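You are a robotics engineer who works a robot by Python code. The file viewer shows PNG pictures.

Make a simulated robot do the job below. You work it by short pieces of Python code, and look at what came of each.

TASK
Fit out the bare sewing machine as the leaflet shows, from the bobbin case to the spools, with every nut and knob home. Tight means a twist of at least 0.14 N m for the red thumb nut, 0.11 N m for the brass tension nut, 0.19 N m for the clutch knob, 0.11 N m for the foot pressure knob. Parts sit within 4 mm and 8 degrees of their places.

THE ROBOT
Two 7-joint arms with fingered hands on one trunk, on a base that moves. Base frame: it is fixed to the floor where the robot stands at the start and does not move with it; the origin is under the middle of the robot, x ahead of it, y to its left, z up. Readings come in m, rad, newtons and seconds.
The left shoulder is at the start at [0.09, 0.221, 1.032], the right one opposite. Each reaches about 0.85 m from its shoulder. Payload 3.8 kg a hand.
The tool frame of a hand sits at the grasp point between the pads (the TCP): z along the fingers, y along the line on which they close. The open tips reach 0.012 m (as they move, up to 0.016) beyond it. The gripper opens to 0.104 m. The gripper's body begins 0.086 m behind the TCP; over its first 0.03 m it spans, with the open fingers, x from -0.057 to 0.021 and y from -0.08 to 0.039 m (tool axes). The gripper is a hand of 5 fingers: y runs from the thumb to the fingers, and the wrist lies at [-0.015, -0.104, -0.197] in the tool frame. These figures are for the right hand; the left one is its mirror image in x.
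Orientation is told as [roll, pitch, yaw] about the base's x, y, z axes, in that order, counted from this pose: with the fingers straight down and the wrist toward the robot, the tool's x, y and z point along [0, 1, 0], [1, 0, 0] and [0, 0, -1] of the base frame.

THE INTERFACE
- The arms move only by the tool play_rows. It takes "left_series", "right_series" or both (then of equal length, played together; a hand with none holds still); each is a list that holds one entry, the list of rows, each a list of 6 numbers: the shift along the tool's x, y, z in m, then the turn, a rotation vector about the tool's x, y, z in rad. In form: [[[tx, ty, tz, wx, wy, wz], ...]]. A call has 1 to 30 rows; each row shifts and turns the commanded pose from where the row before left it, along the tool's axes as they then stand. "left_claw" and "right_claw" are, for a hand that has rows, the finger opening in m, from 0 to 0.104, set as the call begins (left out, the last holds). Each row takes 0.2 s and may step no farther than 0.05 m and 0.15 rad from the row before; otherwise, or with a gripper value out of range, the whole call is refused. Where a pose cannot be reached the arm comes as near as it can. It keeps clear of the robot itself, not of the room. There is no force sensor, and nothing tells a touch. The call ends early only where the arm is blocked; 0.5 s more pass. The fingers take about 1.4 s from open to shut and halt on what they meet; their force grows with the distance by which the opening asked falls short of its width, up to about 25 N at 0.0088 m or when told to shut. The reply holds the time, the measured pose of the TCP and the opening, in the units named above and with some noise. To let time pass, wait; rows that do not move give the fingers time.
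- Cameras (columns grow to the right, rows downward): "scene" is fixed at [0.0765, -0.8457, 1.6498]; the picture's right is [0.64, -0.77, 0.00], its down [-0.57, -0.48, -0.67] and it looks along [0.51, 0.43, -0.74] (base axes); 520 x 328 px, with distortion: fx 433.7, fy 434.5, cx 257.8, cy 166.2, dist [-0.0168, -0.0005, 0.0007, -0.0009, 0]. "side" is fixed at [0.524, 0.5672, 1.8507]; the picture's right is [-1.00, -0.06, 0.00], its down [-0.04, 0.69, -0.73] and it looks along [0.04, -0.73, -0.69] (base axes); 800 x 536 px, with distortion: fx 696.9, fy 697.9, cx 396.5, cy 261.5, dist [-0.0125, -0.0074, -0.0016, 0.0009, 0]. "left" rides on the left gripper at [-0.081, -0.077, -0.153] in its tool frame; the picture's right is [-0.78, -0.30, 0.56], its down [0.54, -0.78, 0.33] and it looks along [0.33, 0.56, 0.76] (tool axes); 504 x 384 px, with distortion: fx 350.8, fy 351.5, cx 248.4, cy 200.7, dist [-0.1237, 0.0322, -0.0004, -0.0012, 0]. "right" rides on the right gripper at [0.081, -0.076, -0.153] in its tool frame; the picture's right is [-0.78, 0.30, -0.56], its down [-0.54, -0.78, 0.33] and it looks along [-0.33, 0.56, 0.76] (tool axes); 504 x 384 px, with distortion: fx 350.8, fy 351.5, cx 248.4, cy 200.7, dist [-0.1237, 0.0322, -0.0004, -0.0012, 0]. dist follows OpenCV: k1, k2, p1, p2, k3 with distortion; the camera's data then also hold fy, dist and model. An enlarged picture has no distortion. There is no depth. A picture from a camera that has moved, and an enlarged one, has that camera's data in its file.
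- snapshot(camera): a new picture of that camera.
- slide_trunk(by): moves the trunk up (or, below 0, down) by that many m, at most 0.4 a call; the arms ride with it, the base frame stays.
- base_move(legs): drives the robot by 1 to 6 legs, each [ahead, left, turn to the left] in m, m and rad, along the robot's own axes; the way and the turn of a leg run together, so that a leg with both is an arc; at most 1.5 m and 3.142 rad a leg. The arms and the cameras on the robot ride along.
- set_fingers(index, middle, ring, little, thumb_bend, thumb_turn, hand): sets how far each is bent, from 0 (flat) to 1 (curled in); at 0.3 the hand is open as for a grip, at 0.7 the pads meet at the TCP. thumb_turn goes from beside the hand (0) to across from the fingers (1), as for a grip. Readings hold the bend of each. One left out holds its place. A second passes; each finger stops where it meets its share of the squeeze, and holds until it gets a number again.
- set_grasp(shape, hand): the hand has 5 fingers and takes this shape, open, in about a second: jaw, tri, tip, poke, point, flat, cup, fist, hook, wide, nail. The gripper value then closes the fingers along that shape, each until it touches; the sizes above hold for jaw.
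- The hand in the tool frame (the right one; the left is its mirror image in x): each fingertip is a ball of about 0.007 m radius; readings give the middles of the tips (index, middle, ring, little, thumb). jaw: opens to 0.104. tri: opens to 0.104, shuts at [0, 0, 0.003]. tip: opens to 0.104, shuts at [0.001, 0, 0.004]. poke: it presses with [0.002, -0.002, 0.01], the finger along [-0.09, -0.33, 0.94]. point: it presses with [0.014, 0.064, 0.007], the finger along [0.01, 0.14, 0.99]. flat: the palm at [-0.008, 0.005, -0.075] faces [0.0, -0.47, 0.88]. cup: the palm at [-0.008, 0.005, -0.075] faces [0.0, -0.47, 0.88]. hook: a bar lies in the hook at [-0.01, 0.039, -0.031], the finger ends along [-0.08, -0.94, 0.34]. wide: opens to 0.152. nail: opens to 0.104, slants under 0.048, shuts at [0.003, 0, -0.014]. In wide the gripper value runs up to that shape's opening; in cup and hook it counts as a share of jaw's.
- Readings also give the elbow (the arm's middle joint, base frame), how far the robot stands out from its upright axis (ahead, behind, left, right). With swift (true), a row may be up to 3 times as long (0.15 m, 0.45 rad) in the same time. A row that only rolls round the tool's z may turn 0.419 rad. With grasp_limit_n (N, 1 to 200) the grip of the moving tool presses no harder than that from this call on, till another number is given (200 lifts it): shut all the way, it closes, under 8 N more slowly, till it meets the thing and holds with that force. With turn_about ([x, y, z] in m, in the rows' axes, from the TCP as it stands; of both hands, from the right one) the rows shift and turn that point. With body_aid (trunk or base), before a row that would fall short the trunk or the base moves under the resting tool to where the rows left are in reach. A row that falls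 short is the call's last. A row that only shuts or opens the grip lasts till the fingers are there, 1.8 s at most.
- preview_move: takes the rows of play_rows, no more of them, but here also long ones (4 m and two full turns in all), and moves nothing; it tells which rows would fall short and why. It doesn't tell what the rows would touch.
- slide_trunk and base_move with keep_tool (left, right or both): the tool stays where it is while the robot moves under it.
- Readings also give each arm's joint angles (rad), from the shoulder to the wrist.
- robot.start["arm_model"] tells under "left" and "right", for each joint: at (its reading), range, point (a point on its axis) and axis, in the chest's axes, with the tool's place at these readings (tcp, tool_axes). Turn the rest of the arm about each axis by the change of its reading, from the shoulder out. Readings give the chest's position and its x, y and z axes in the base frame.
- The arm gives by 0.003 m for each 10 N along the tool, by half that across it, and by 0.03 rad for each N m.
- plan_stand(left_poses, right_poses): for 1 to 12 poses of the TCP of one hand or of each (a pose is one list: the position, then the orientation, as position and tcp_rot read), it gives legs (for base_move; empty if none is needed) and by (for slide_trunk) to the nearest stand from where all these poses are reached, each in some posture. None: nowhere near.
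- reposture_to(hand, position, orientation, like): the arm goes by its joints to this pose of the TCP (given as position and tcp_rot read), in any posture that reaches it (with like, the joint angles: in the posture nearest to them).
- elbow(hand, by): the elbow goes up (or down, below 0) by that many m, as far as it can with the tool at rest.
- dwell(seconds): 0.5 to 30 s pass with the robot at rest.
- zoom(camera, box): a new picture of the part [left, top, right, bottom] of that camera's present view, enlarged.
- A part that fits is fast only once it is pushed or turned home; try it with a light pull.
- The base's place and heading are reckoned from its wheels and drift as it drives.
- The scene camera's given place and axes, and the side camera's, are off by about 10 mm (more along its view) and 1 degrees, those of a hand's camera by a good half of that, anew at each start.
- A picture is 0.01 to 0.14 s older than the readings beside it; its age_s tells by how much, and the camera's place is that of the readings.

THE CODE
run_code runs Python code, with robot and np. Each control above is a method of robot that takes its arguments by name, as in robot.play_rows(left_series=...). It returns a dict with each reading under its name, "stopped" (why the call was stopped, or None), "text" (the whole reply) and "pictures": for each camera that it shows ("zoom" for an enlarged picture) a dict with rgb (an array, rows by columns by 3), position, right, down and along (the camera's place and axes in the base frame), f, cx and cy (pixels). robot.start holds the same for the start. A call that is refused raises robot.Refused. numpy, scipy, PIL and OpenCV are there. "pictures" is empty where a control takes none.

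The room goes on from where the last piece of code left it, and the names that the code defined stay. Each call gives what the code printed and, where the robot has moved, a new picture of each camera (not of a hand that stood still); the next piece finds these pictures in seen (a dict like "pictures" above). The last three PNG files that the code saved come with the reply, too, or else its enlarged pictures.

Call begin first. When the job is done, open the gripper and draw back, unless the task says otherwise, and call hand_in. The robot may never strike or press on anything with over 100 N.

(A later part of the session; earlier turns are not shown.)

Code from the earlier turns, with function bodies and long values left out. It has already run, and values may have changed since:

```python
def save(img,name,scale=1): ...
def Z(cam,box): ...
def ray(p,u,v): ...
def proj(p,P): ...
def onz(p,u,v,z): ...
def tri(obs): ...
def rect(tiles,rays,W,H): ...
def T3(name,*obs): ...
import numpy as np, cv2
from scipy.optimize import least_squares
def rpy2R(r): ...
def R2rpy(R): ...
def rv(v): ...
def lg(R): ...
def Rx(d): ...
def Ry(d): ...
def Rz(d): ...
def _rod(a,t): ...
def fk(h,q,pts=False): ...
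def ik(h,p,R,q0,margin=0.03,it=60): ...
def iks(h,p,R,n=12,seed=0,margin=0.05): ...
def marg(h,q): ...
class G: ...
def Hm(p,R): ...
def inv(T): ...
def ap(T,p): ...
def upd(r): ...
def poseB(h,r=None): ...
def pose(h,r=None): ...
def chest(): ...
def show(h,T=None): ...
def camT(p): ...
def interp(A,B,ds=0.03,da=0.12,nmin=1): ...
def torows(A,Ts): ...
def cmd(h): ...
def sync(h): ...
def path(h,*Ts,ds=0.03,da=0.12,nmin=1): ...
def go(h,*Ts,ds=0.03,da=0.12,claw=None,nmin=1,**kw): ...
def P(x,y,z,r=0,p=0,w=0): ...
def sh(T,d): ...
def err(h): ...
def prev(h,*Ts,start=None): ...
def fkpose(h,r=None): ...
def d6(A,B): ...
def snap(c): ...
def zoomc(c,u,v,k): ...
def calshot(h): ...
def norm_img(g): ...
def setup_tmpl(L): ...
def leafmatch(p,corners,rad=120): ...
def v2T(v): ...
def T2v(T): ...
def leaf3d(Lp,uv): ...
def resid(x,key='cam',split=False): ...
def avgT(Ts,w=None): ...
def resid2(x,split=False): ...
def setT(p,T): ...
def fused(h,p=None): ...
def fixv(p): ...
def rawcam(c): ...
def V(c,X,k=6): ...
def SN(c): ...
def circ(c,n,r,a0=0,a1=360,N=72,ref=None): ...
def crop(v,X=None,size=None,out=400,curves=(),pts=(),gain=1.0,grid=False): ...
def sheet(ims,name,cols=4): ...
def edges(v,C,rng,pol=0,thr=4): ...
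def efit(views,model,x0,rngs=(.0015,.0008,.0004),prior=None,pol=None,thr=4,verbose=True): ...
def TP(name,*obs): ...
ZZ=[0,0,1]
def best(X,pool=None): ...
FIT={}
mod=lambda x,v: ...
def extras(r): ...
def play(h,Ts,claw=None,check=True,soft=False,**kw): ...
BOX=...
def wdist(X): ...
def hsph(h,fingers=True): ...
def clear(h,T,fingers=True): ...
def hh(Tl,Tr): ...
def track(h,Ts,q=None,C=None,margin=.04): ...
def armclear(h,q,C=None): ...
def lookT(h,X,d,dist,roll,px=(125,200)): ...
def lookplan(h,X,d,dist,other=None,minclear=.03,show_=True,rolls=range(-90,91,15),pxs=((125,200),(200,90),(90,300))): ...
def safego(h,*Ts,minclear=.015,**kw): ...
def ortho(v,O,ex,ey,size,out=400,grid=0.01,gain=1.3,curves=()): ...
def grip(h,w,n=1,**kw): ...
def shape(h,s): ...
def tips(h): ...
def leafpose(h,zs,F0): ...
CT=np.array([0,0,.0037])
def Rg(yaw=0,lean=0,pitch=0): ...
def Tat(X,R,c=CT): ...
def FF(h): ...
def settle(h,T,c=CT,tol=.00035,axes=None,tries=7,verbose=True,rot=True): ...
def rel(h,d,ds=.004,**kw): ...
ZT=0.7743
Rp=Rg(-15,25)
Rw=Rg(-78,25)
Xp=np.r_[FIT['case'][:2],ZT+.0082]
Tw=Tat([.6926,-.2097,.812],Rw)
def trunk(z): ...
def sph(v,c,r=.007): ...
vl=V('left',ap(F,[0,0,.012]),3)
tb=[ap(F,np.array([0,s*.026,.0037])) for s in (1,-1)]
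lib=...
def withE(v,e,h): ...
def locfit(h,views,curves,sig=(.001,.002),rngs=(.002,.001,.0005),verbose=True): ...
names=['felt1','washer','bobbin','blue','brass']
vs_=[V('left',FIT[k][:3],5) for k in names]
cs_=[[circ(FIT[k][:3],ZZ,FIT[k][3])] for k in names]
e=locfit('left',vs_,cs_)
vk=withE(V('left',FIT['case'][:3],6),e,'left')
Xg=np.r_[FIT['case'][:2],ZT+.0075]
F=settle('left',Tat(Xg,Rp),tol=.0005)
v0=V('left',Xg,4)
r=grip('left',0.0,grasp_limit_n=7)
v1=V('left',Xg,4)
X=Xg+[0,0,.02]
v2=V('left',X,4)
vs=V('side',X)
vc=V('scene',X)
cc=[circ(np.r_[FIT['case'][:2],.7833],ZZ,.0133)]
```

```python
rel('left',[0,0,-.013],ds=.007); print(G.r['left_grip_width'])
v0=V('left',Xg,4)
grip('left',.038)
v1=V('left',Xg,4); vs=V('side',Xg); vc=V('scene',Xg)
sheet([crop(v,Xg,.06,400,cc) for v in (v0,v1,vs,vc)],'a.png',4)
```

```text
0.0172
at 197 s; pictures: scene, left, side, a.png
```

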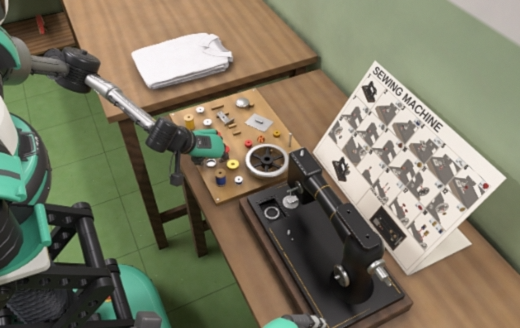

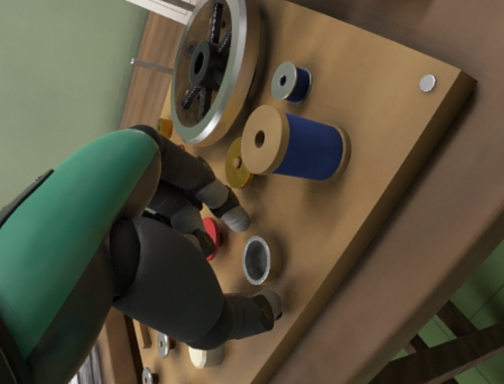

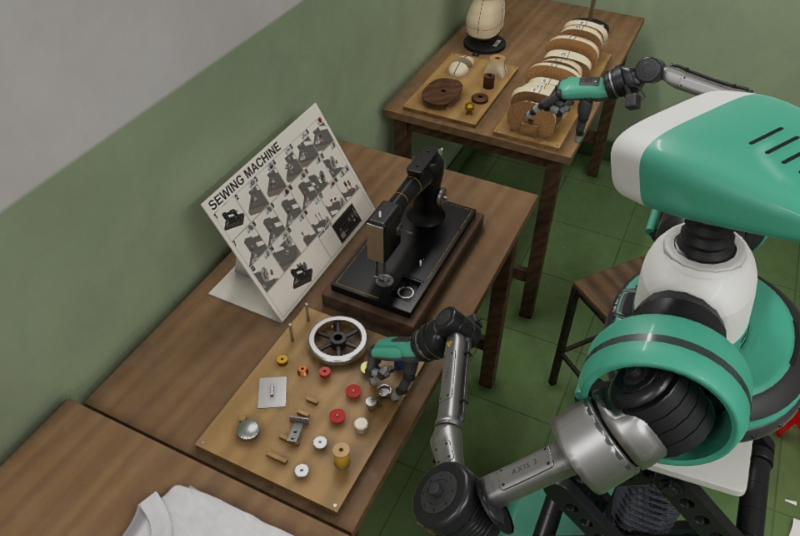

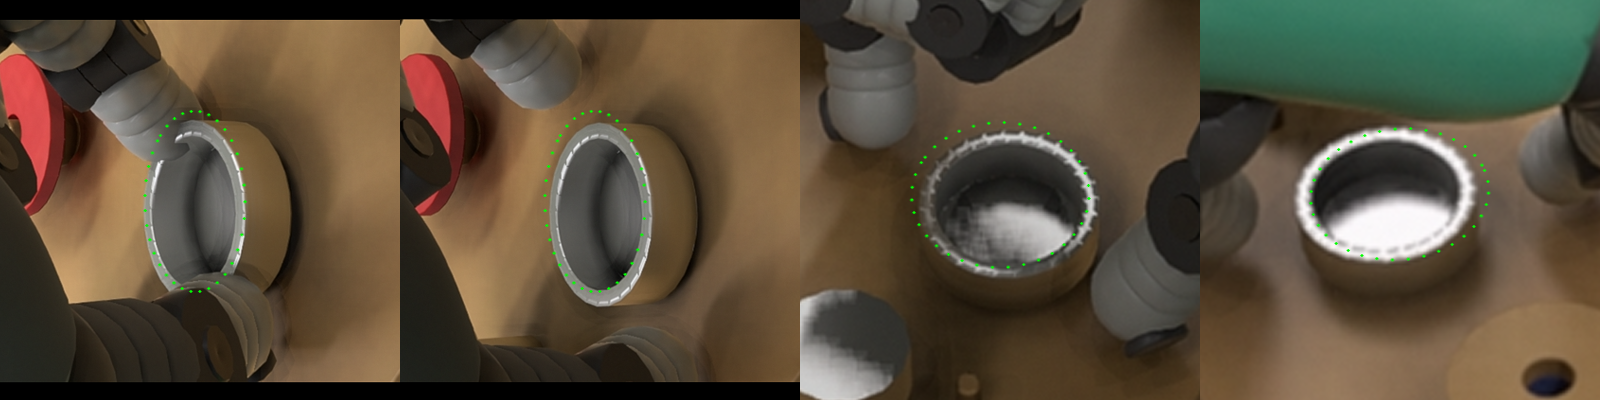

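```python
mod=lambda x,v:[circ(x[:3],ZZ,.0132),circ(x[:3],ZZ,.0112)]
x=efit([vs,vc],mod,FIT['case'][:3]+[-.002,0,0],prior=[.01,.01,.0001]); FIT['case'][:3]=x
lib=r'''
def truepose(h,names,k=4):
    vs_=[V(h,FIT[n][:3],k) for n in names]
    cs_=[[circ(FIT[n][:3],ZZ,FIT[n][3])] for n in names]
    e=locfit(h,vs_,cs_)
    return withE(vs_[0],e,h)['F'],e
def balls(F,w,vs,z=.0037,dy=.007):
    out=[]
    for s_ in (1,-1):
        c=ap(F,[0,s_*(w/2+dy),z])
        x=efit(vs,lambda x,v:[sph(v,x[:3],.007)],c,rngs=(.0015,.001,.0006),prior=[.001]*3,verbose=False); out.append(x)
    return np.array(out)
'''
open('lib13.py','w').write(lib); exec(lib)
Xg=np.r_[FIT['case'][:2],ZT+.0075]
go('left',Tat(Xg+[0,0,.003],Rp),ds=.004)
settle('left',Tat(Xg+[0,0,.002],Rp),tol=.0005)
for k in range(3):
    rel('left',[0,0,-.0015]); Ft,e=truepose('left',['bobbin','blue','case'])
    vs=V('side',Xg); vc=V('scene',Xg)
    print('true c',ap(Ft,CT)-Xg,'cmd',ap(cmd('left'),CT)-Xg,'balls h',balls(Ft,.039,[vs,vc])[:,2]-ZT,tips('left')[::4])
v1=V('left',Xg,4)
sheet([crop(v,Xg,.07,500) for v in (v1,vs,vc)],'a.png',4)
```

```text
fit [0.6279 0.0217 0.7831] [(44, 144, 0.26), (98, 137, 0.08)]
settled 2 [0.16 0.2  0.04] [-0.21 -0.17  0.07]
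  loc [0.2  0.46 0.46] [-0.24  0.21  0.11] [(56, 72), (61, 72), (40, 60)]
true c [0.0003 0.0001 0.0013] cmd [-0.0012  0.0006  0.0015] balls h [0.0096 0.0089] [[-0.1, 27.2, 4.1], [0.7, -27.1, 3.7]]
  loc [1.29 0.29 0.09] [-0.06  0.28 -0.14] [(72, 72), (66, 72), (33, 57)]
true c [0.0011 0.0001 0.0005] cmd [-0.0012  0.0006 -0.    ] balls h [0.0086 0.0086] [[0.3, 25.7, 3.7], [0.3, -27.0, 1.6]]
  loc [1.89 0.25 0.19] [-0.2   0.01 -0.41] [(71, 72), (66, 72), (36, 72)]
true c [ 0.0018 -0.0003  0.0003] cmd [-0.0012  0.0006 -0.0015] balls h [0.0076 0.009 ] [[0.5, 24.1, 3.7], [1.4, -24.6, 2.0]]
at 210 s; pictures: scene, side, a.png
```

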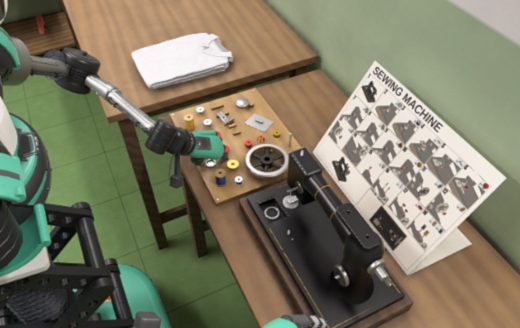

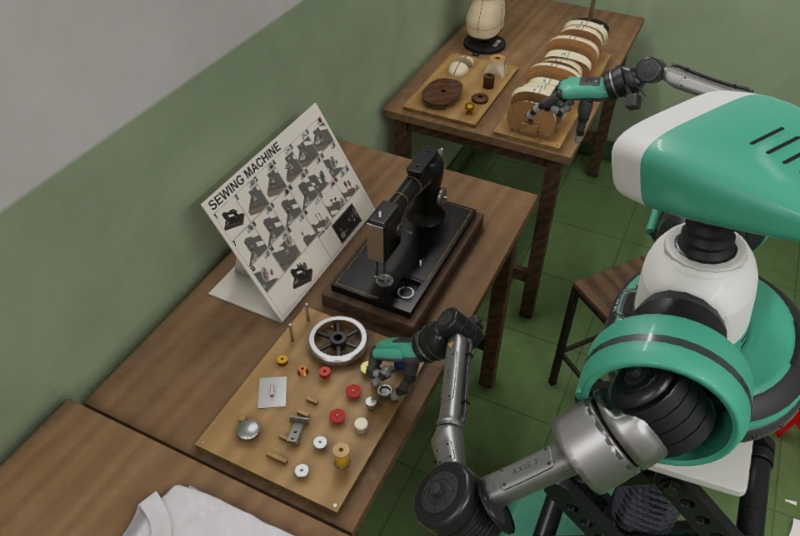

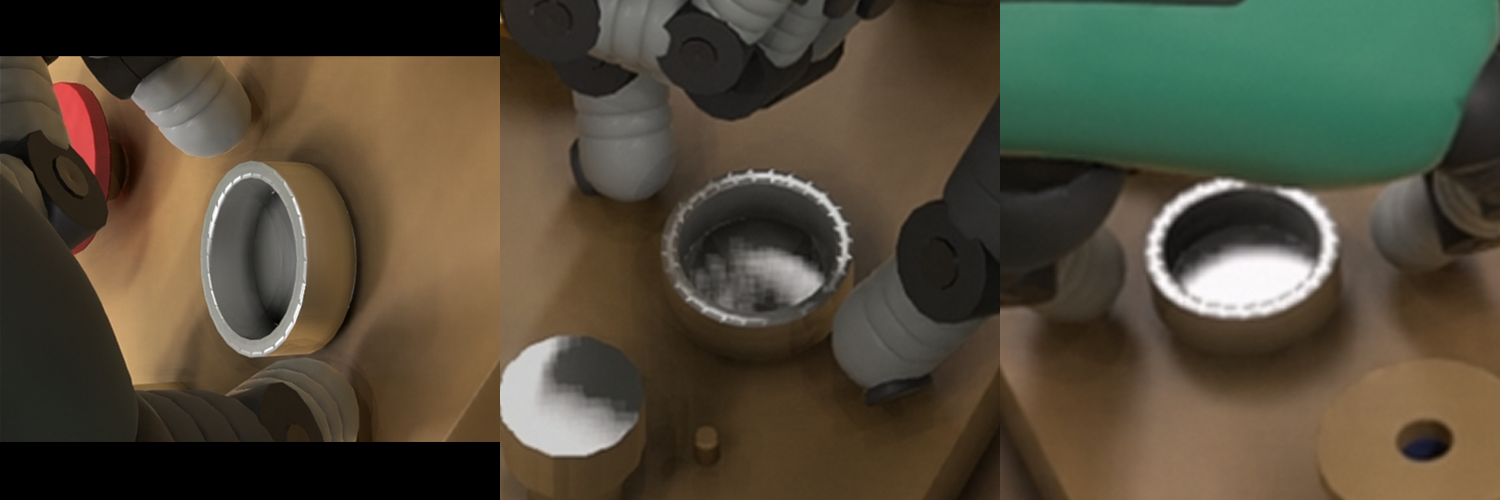

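```python
rel('left',[0,0,.0007])
r=grip('left',0.0,grasp_limit_n=4); print(r['left_grip_width'],tips('left')[::4])
ims=[crop(V('left',Xg,4),Xg,.06,400)]
for k in range(3):
    rel('left',[0,0,.0027],ds=.0015); print(G.r['left_grip_width'],tips('left')[::4]); ims.append(crop(V('left',ap(pose('left'),CT),4),ap(pose('left'),CT),.06,400))
for k in range(2):
    r=upd(robot.dwell(seconds=4)); print(r['left_grip_width'],tips('left')[::4]); ims.append(crop(V('left',ap(pose('left'),CT),4),ap(pose('left'),CT),.06,400))
sheet(ims,'a.png',3)
```

```text
0.0308 [[-0.1, 18.7, 3.6], [1.1, -18.8, 2.7]]
0.0254 [[-0.8, 17.8, 4.2], [0.0, -18.9, 1.9]]
0.0247 [[-0.3, 19.0, 2.4], [-0.3, -18.9, 3.6]]
0.0247 [[-0.3, 19.0, 2.4], [-0.3, -18.9, 3.6]]
0.0247 [[-1.3, 18.3, 3.2], [0.0, -18.4, 1.7]]
0.0254 [[-1.3, 18.3, 3.2], [0.5, -17.8, 1.6]]
at 227 s; pictures: scene, left, side, a.png
```

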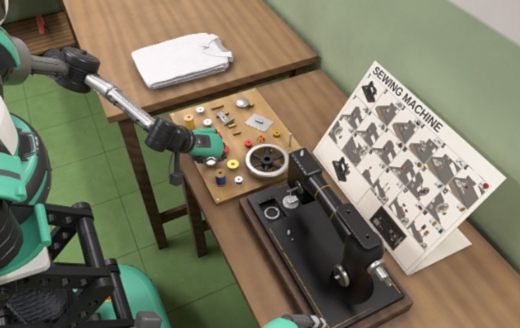

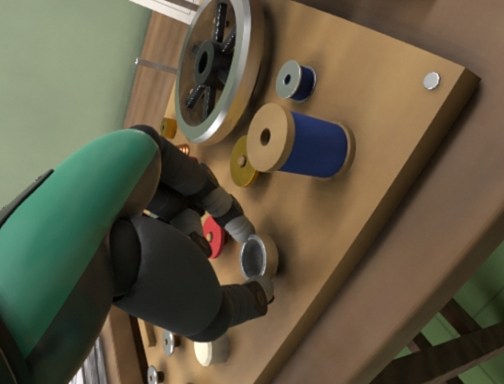

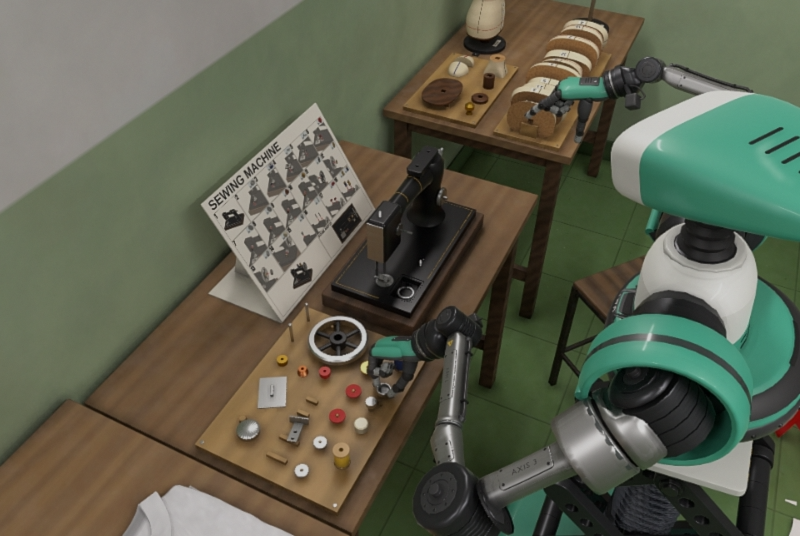

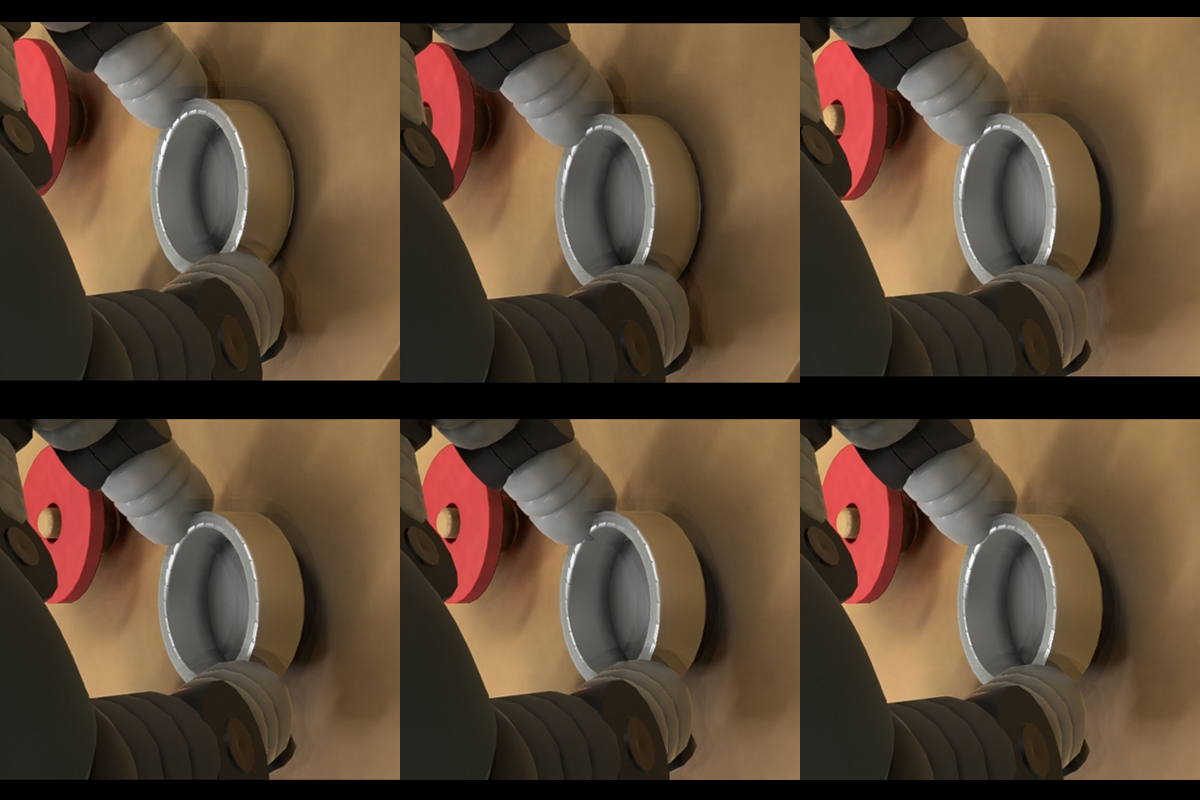

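```python
lib=r'''
def frame(n,ref=None):
    n=np.array(n,float);n/=np.linalg.norm(n)
    if ref is None: ref=[1,0,0] if abs(n[0])<0.8 else [0,0,1]
    e1=np.array(ref,float)-n*(n@ref);e1/=np.linalg.norm(e1); return np.c_[e1,np.cross(n,e1),n]
def pcurves(c,n,circles,v):
    out=[]
    for ci in circles:
        dz,r=ci[:2]; cc=c+n*dz
        if len(ci)>2:
            ref=v['position']-cc
            if ci[2]=='near': out.append(circ(cc,n,r,-80,80,36,ref))
            elif ci[2]=='far': out.append(circ(cc,n,r,100,260,36,ref))
            elif ci[2]=='side':
                d=ref-n*(n@ref);D=np.linalg.norm(d);d/=D;e=np.cross(n,d)
                for s in (1,-1):
                    o=r*(r/D*d+s*np.sqrt(1-(r/D)**2)*e)
                    out.append(cc+o+np.outer(np.linspace(0,ci[3],22),n))
        else: out.append(circ(cc,n,r))
    return out
def partfit(views,circles,c0,n0,rngs=(.002,.0012,.0007,.0004),sig=(.003,.05),**kw):
    B=frame(n0)
    def un(x): n=B@np.r_[x[3]*50,x[4]*50,1]; return x[:3],n/np.linalg.norm(n)
    x=efit(views,lambda x,v:pcurves(*un(x),circles,v),np.r_[c0,0,0],rngs,prior=[sig[0]]*3+[sig[1]/50]*2,**kw)
    return un(x)
def pshow(views,circles,c,n,size=.05,out=400,name='a.png',extra=(),cols=4,gain=1.3,X=None):
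    sheet([crop(v,c if X is None else X,size,out,pcurves(c,n,circles,v)+list(extra),gain=gain) for v in views],name,cols)
'''
open('lib14.py','w').write(lib); exec(lib)
T1=sh(cmd('left'),[0,0,.05]); go('left',T1,ds=.008); print(G.r['left_grip_width'])
T2=Tat([.655,-.11,.842],Rg(-55,25)); T3_=Tat([.6926,-.2097,.842],Rw)
print(min(clear('left',T,False) for T in path('left',T2,T3_)))
go('left',T2,ds=.015,da=.07); print(G.r['left_grip_width'])
go('left',T3_,ds=.012,da=.07); print(G.r['left_grip_width'])
rel('left',[0,0,-.010])
Xr=FIT['ring'][:3]
c0=ap(pose('left'),CT)
vl=V('left',(c0+Xr)/2,3.5); vs=V('side',c0); vc=V('scene',c0)
ringc=[circ(Xr,ZZ,.0175),circ(Xr,ZZ,.014)]
CASE=[(0,.0132),(0,.0115),(-.0082,.0134,'near')]
pshow([vl,vs,vc],CASE,c0,np.array([0,0,1.]),.08,500,extra=ringc,X=(c0+Xr)/2)
```

```text
0.0216
0.0023978026241877094
0.0216
0.0216
at 239 s; pictures: scene, left, side, a.png
```

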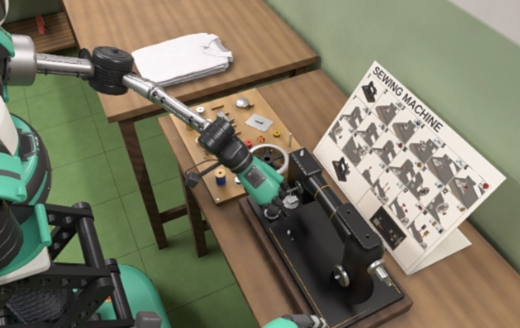

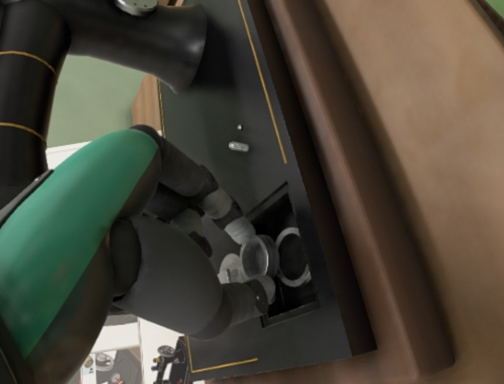

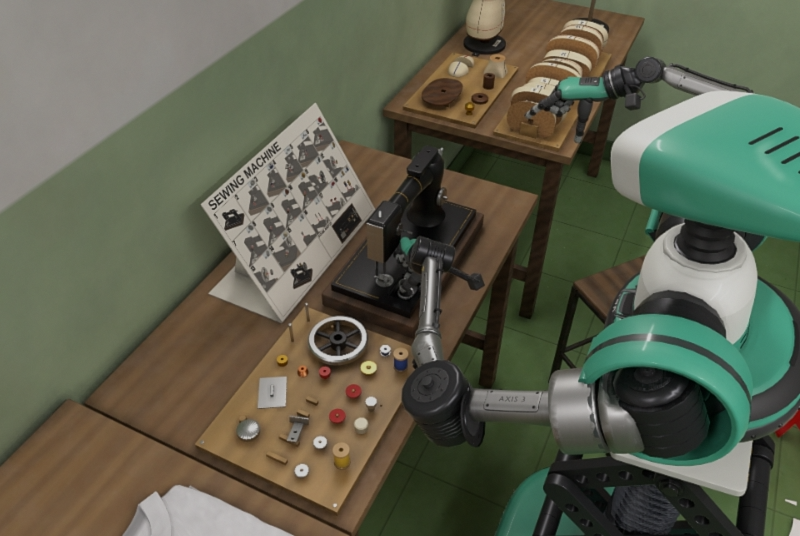

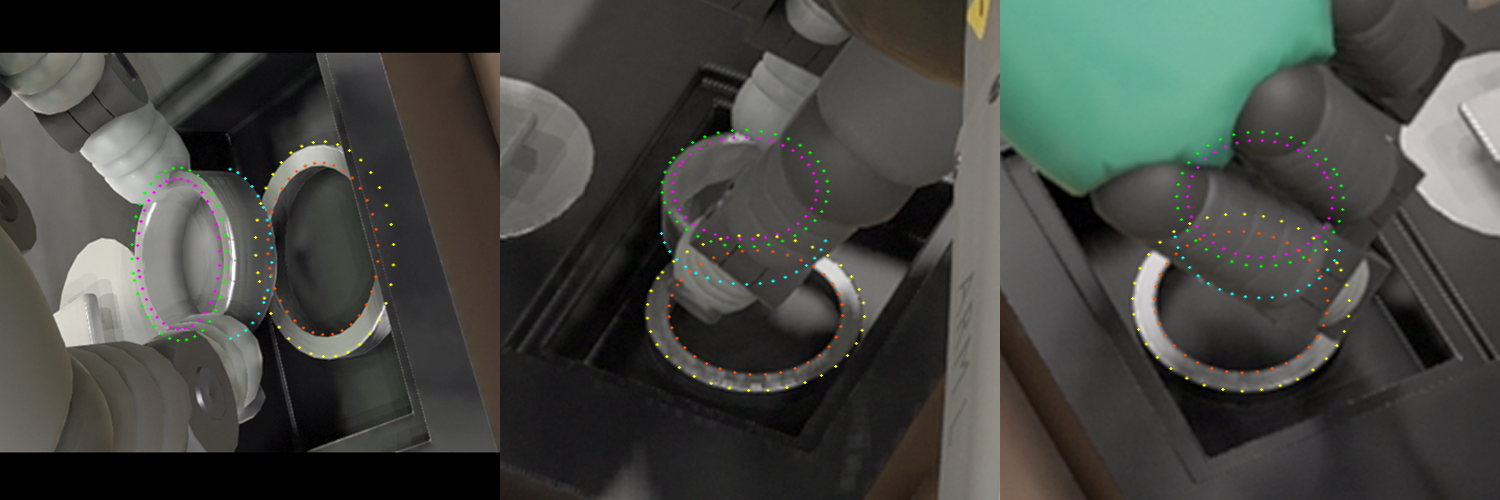

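```python
Xv=np.array([.6926,-.2097,.82])
T=lookplan('right',Xv,[.62,.55,-.5],.32)
if T is not None:
    safego('right',T)
    upd(robot.dwell(seconds=.5))
    vr=V('right',Xv,6); vl=V('left',Xv,4)
    c0=ap(vl['F'],CT)
    pshow([vl,vr],CASE,c0,np.array([0,0,1.]),.07,700,extra=ringc,X=Xv)
    print(G.r['left_grip_width'],err('left'))
```

```text
look [0.039 0.07  0.139 0.563] (-15, (200, 90)) right p=[ 0.6009 -0.3644  0.8458] rpy=[ 11.8 -12.7  36.6] 
0.0216 (array([ 2.5, -0.3, -0.8]), array([ 0.06, -0.26, -0.04]))
at 245 s; pictures: scene, right, side, a.png
```

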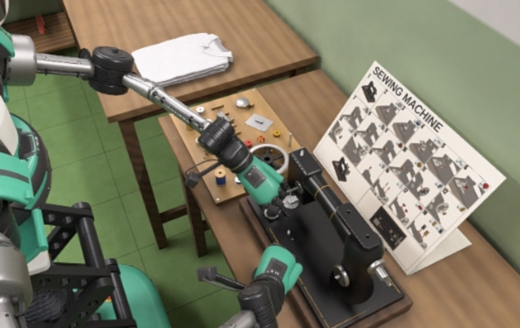

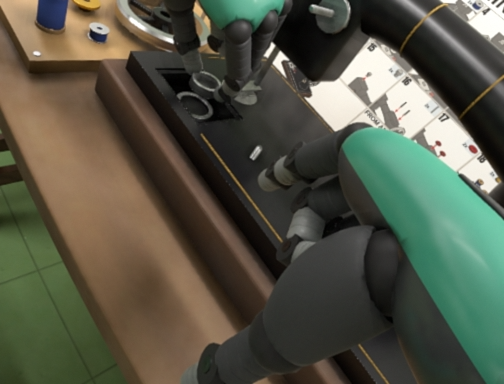

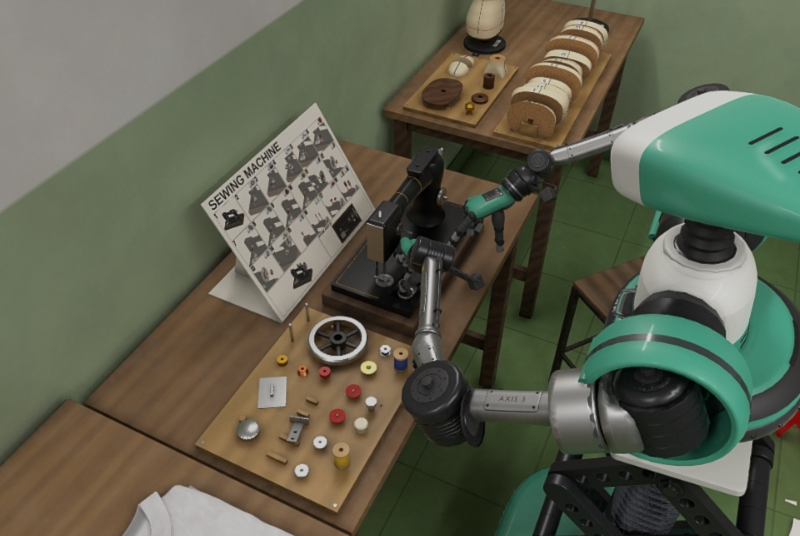

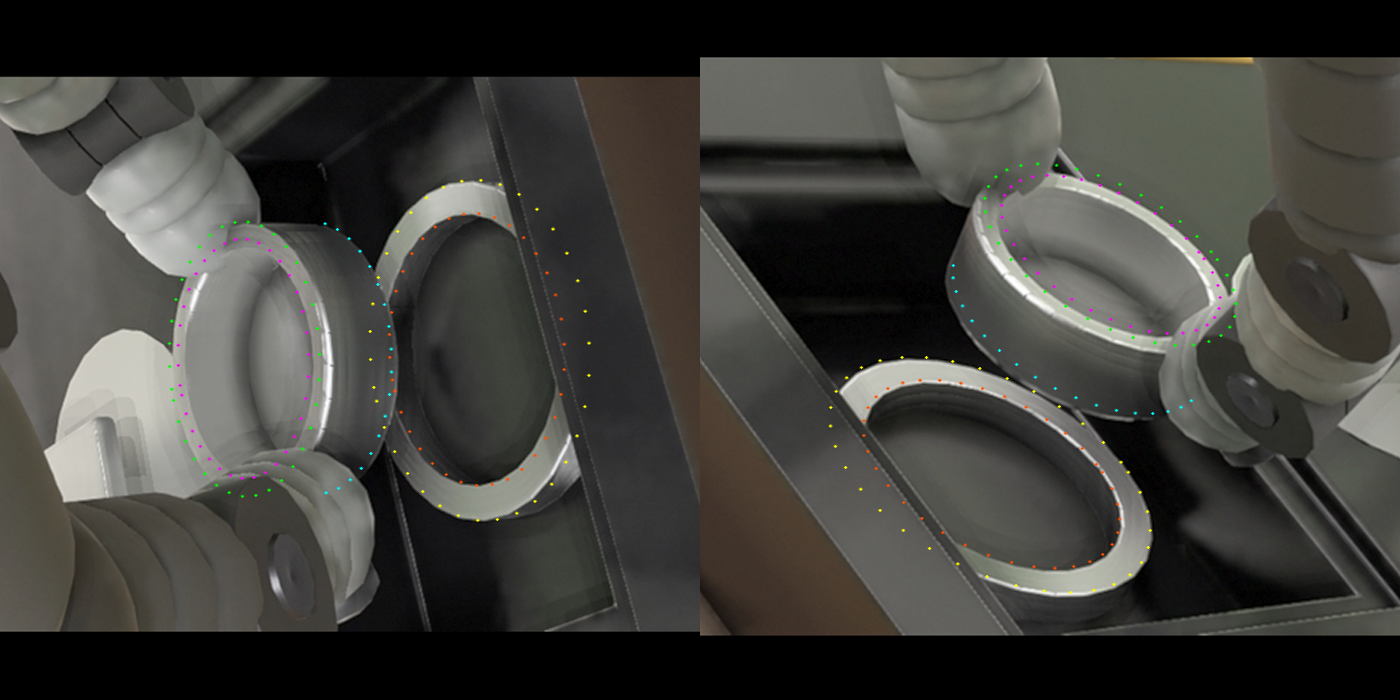

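```python
lib=r'''
def anchor(v,curves,sig=(.0005,.0008),rngs=(.0012,.0006,.0004),verbose=True):
    h=v['cam']
    if h in G.FC: return v
    return withE(v,locfit(h,[v],[curves],sig,rngs,verbose),h)
'''
open('lib15.py','w').write(lib); exec(lib)
vl2=anchor(vl,ringc); vr2=anchor(vr,ringc)
CASE=[(-.0001,.0133,'far'),(-.0082,.0134,'near'),(-.0005,.0134,'side',-.0075),(0,.0117,'near')]
c,n=partfit([vl2,vr2],CASE,c0-[0,0,.001],ZZ,rngs=(.001,.0007,.0004))
print(c,n,ap(inv(vl2['F']),c),c-Xr)
pshow([vl2,vr2],CASE,c,n,.06,700,extra=ringc,X=Xv)
```

```text
loc [-1.13  0.32  0.23] [ 0. -0.  0.] [(90, 108)]
  loc [-0.06  0.28  0.17] [ 0. -0.  0.] [(104, 125)]
  fit [ 0.6941 -0.2094  0.8314  0.0001  0.0002] [(82, 121, 0.07), (92, 113, 0.05)]
[ 0.6941 -0.2094  0.8314] [0.0033 0.0113 0.9999] [0.0002 0.     0.0046] [0.0015 0.0003 0.0273]
at 245 s; pictures: a.png
```

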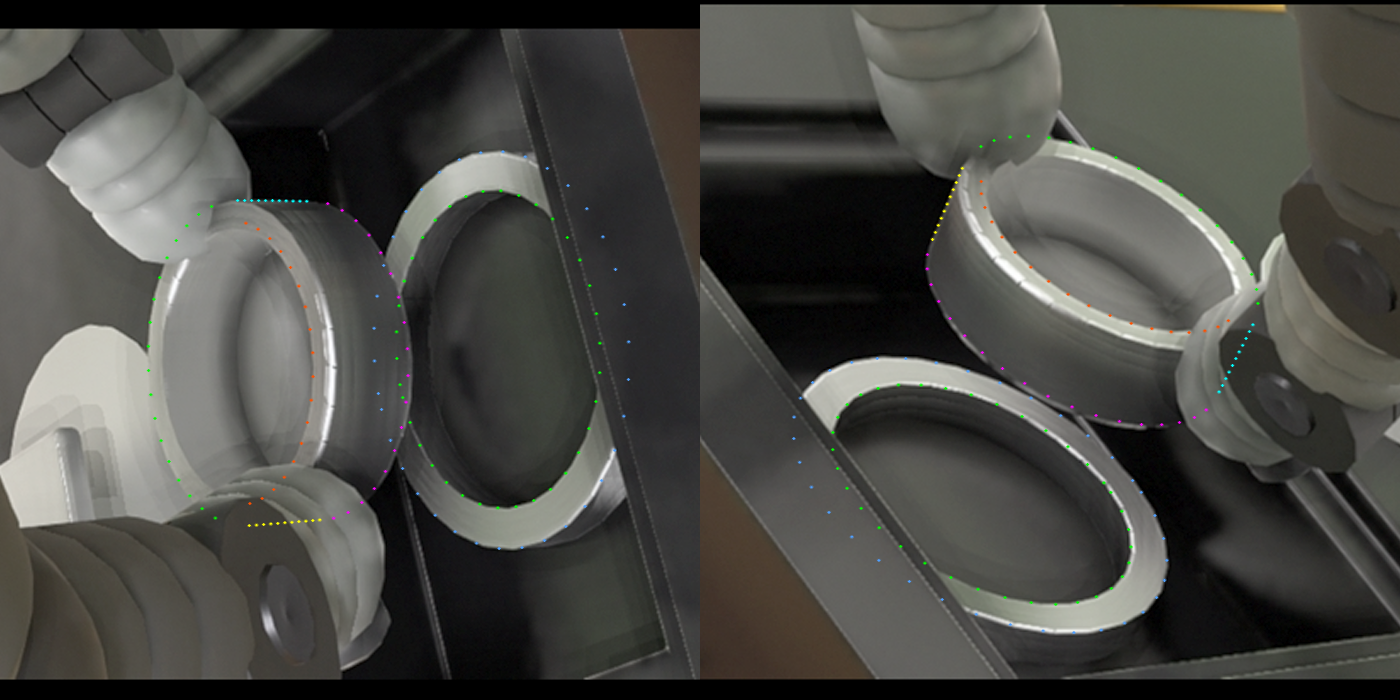

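```python
lib=r'''
def nudge(h,d,n=2): return play(h,[sh(cmd(h),np.array(d,float))]*n,check=False)
def servo(h,measure,target,axis,tol=.0003,ztol=.0008,tries=6,maxstep=.004):
    axis=np.array(axis,float)
    for k in range(tries+1):
        c=measure(); e=np.array(target)-c; ea=e@axis; el=e-ea*axis
        print('  servo',k,np.round(-e*1000,2))
        if (np.linalg.norm(el)<tol*(1+.1*k) and abs(ea)<ztol) or k==tries: return c
        if np.linalg.norm(e)>maxstep: raise RuntimeError('servo far')
        nudge(h,(el+(ea*axis if abs(ea)>ztol*.6 else 0))*(1 if k==0 else .75))
'''
open('lib16.py','w').write(lib); exec(lib)
G.ch=ap(inv(vl2['F']),c); G.nh=vl2['F'][:3,:3].T@n
def meas_case(Xv=np.array([.6926,-.2097,.812])):
    vl=V('left',Xv,4); vr=V('right',Xv,6)
    vl=anchor(vl,ringc,verbose=False); vr=anchor(vr,ringc,verbose=False)
    c0=ap(vl['F'],G.ch); n0=vl['F'][:3,:3]@G.nh
    c,n=partfit([vl,vr],CASE,c0,n0,rngs=(.001,.0006,.0004),sig=(.001,.03),verbose=False)
    G.last=([vl,vr],CASE,c,n); print('  inhand',np.round(ap(inv(vl['F']),c)*1000,1),n)
    return c
tgt=Xr+[0,0,.009+.002]
rel('left',tgt+[0,0,.002]-c)
c=servo('left',meas_case,tgt,ZZ)
pshow(*G.last,.06,700,extra=ringc,X=Xr+[0,0,.008])
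```

```text
inhand [-0.5 -0.6  4. ] [0.0119 0.0082 0.9999]
  servo 0 [-0.81  0.46  1.36]
  inhand [ 0.2 -0.2  4.8] [0.0002 0.006  1.    ]
  servo 1 [-0.07  0.55  0.28]
  inhand [ 0.1 -0.2  5.8] [0.0017 0.0466 0.9989]
  servo 2 [-0.03  0.75 -0.16]
  inhand [-0.1 -0.5  4.9] [0.0042 0.0447 0.999 ]
  servo 3 [ 0.36 -0.83 -0.56]
  inhand [-0.1 -0.5  5.1] [0.0047 0.0416 0.9991]
  servo 4 [-0.2  -0.31 -0.09]
at 257 s; pictures: scene, left, side, a.png
```

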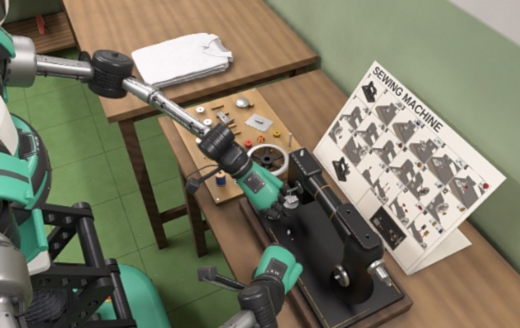

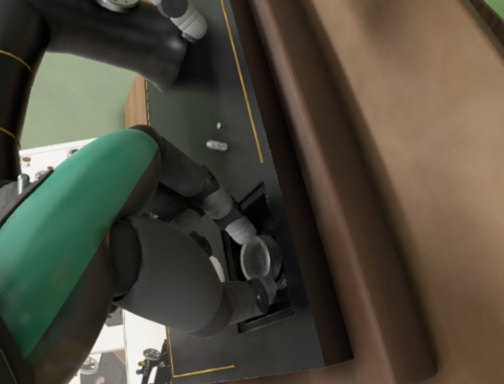

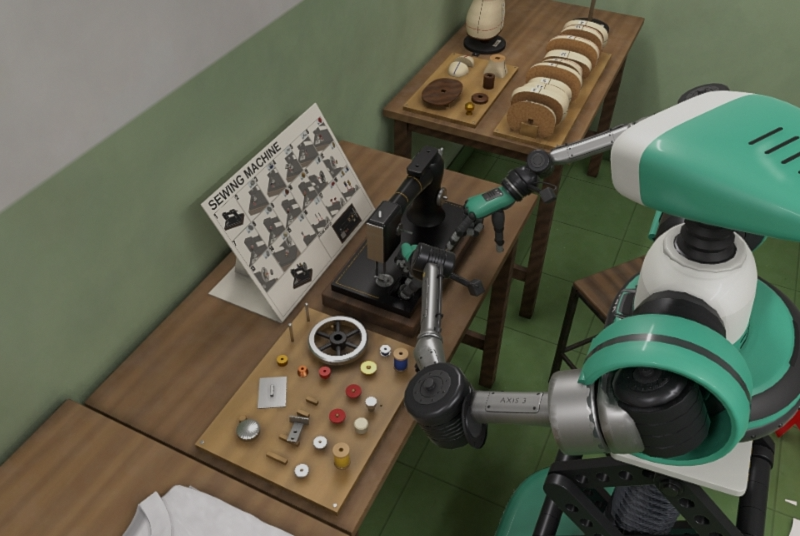

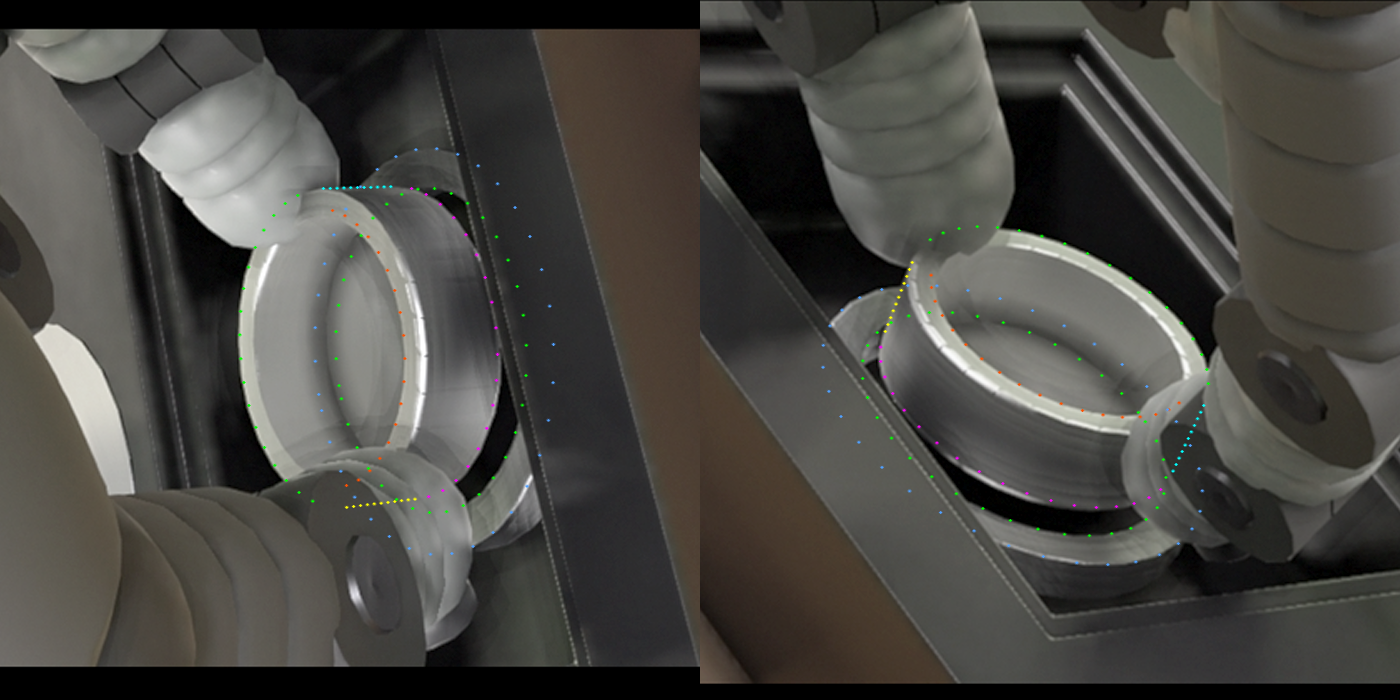

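```python
G.ch=np.array([-.0001,-.0005,.005]); G.nh=G.last[0][0]['F'][:3,:3].T@G.last[3]
go('left',sh(cmd('left'),[0.0001,.0005,-.0035]),ds=.0012)
c=meas_case(); print(c-Xr,G.r['left_grip_width'],err('left'))
ims=[crop(v,Xr+[0,0,.005],.06,500,pcurves(c,G.last[3],CASE,v)+ringc,gain=1.3) for v in G.last[0]]
sheet(ims,'a.png',2)
```

```text
inhand [ 0.  -0.4  5.2] [0.0067 0.0461 0.9989]
[ 0.0005 -0.0006  0.0077] 0.0197 (array([ 1.1, -1.2, -0.7]), array([ 0.17, -0.24, -0.04]))
at 261 s; pictures: scene, left, side, a.png
```

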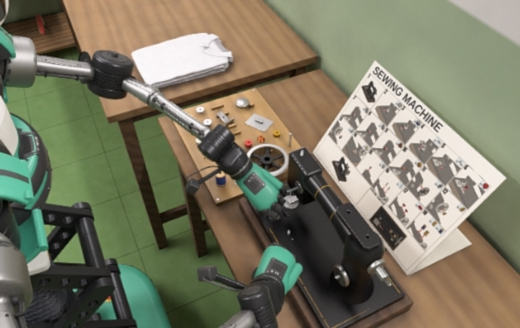

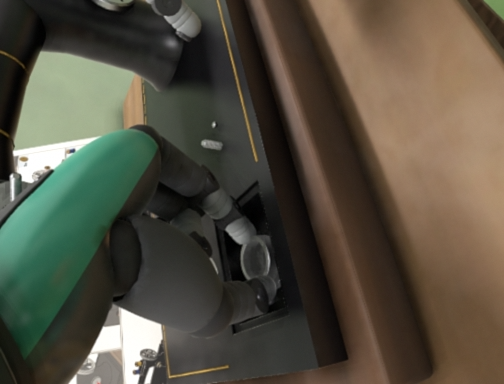

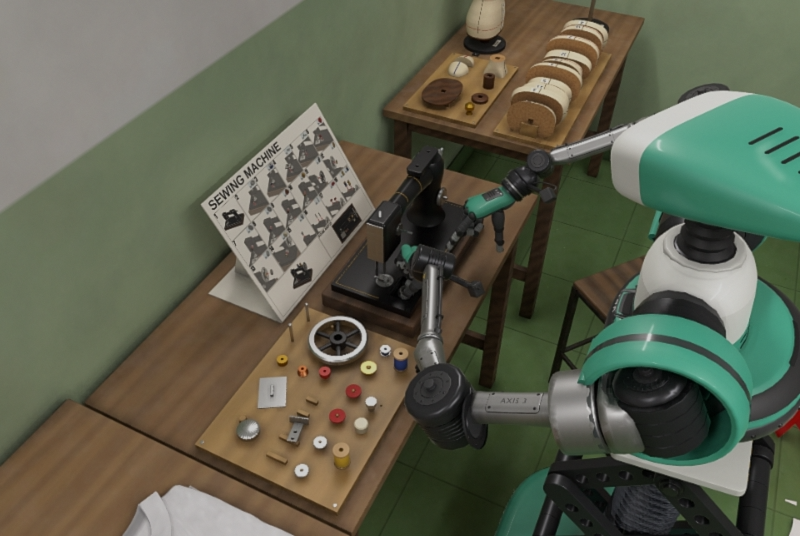

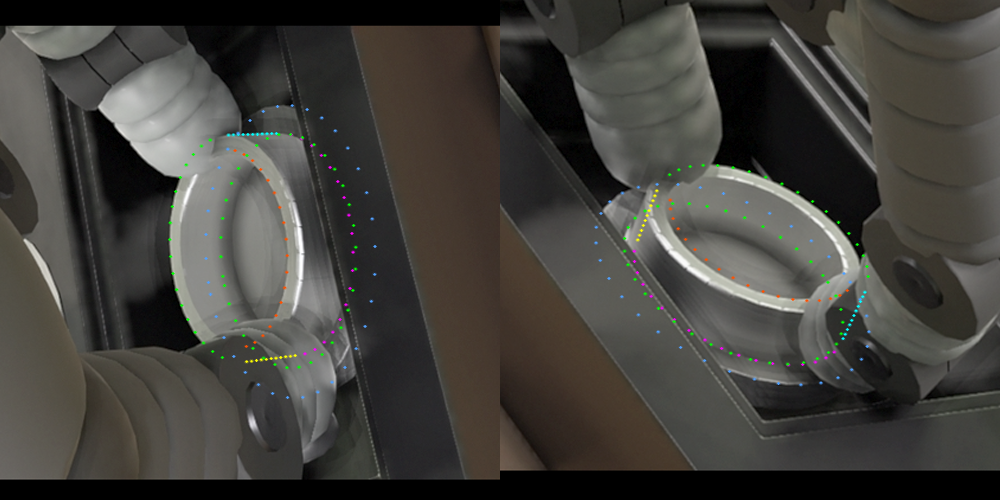

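```python
go('left',sh(cmd('left'),[-.0003,.0004,-.0017]),ds=.001)
print(G.r['left_grip_width'],err('left'))
grip('left',.030); print(G.r['left_grip_width'],err('left'))
rel('left',[0,0,.025],ds=.006)
go('left',Tat([.655,-.11,.86],Rg(-55,25)),ds=.02)
vr=anchor(V('right',Xr,6),ringc); vs=V('side',Xr); vc=V('scene',Xr)
c,n=partfit([vr,vc],[(-.0001,.0133,'far'),(0,.0117,'near')],Xr+[0,0,.004],ZZ); print(c-Xr,n)
pshow([vr,vs,vc],[(-.0001,.0133,'far'),(0,.0117,'near')],c,n,.06,500)
```

```text
0.0197 (array([ 1.8,  0. , -1.5]), array([ 0.06, -0.26, -0.15]))
0.0303 (array([ 0.6,  0.7, -0.7]), array([ 0.06, -0.26, -0.04]))
  loc [ 0.16 -0.24  0.03] [-0. -0. -0.] [(62, 96)]
  fit [ 0.6924 -0.2101  0.8088 -0.0002 -0.0018] [(37, 67, 0.12), (18, 60, 0.29)]
[-0.0002 -0.0004  0.0046] [-0.012  -0.0893  0.9959]
at 270 s; pictures: scene, left, side, a.png
```

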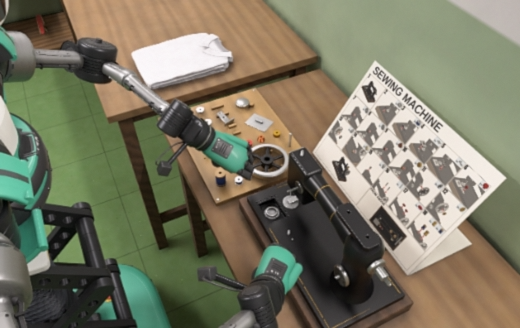

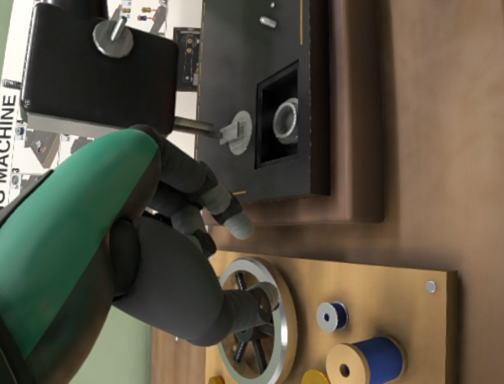

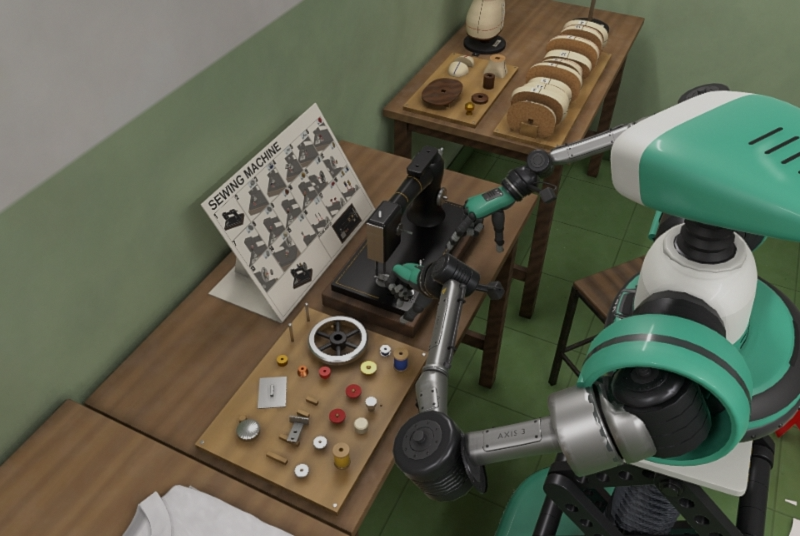

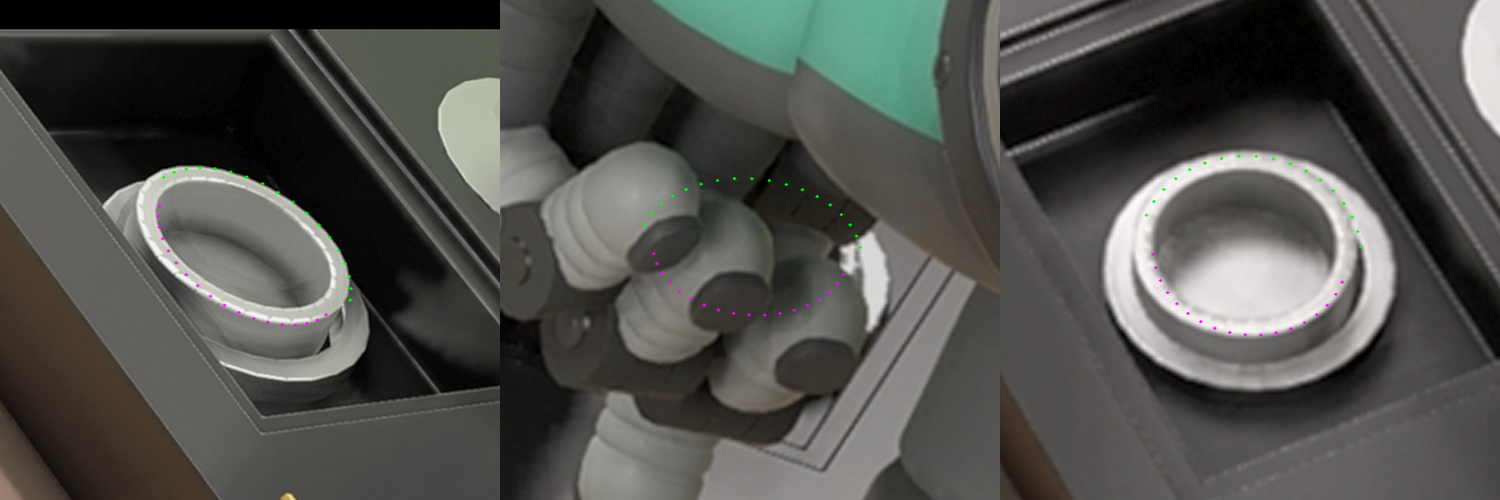

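```python
vl=anchor(V('left',Xr,6),ringc)
CS=[(-.0001,.0133,'far'),(-.0008,.0110,'far'),(0,.0117,'near')]
c,n=partfit([vr,vc,vl],CS,Xr+[-.0003,0,.0052],ZZ,rngs=(.0006,.0004,.0003),sig=(.002,.02)); print(c-Xr,n)
pshow([vr,vl,vc],CS,c,n,.05,520,extra=[circ(Xr-[0,0,.004],ZZ,.0175)])
```

```text
loc [-0.58  0.19  0.04] [-0.  0. -0.] [(31, 70)]
  fit [ 0.6922 -0.209   0.8095 -0.0001 -0.0003] [(62, 102, 0.09), (54, 101, 0.14), (31, 59, 0.14)]
[-0.0004  0.0008  0.0054] [-0.006  -0.0131  0.9999]
at 272 s; pictures: a.png
```

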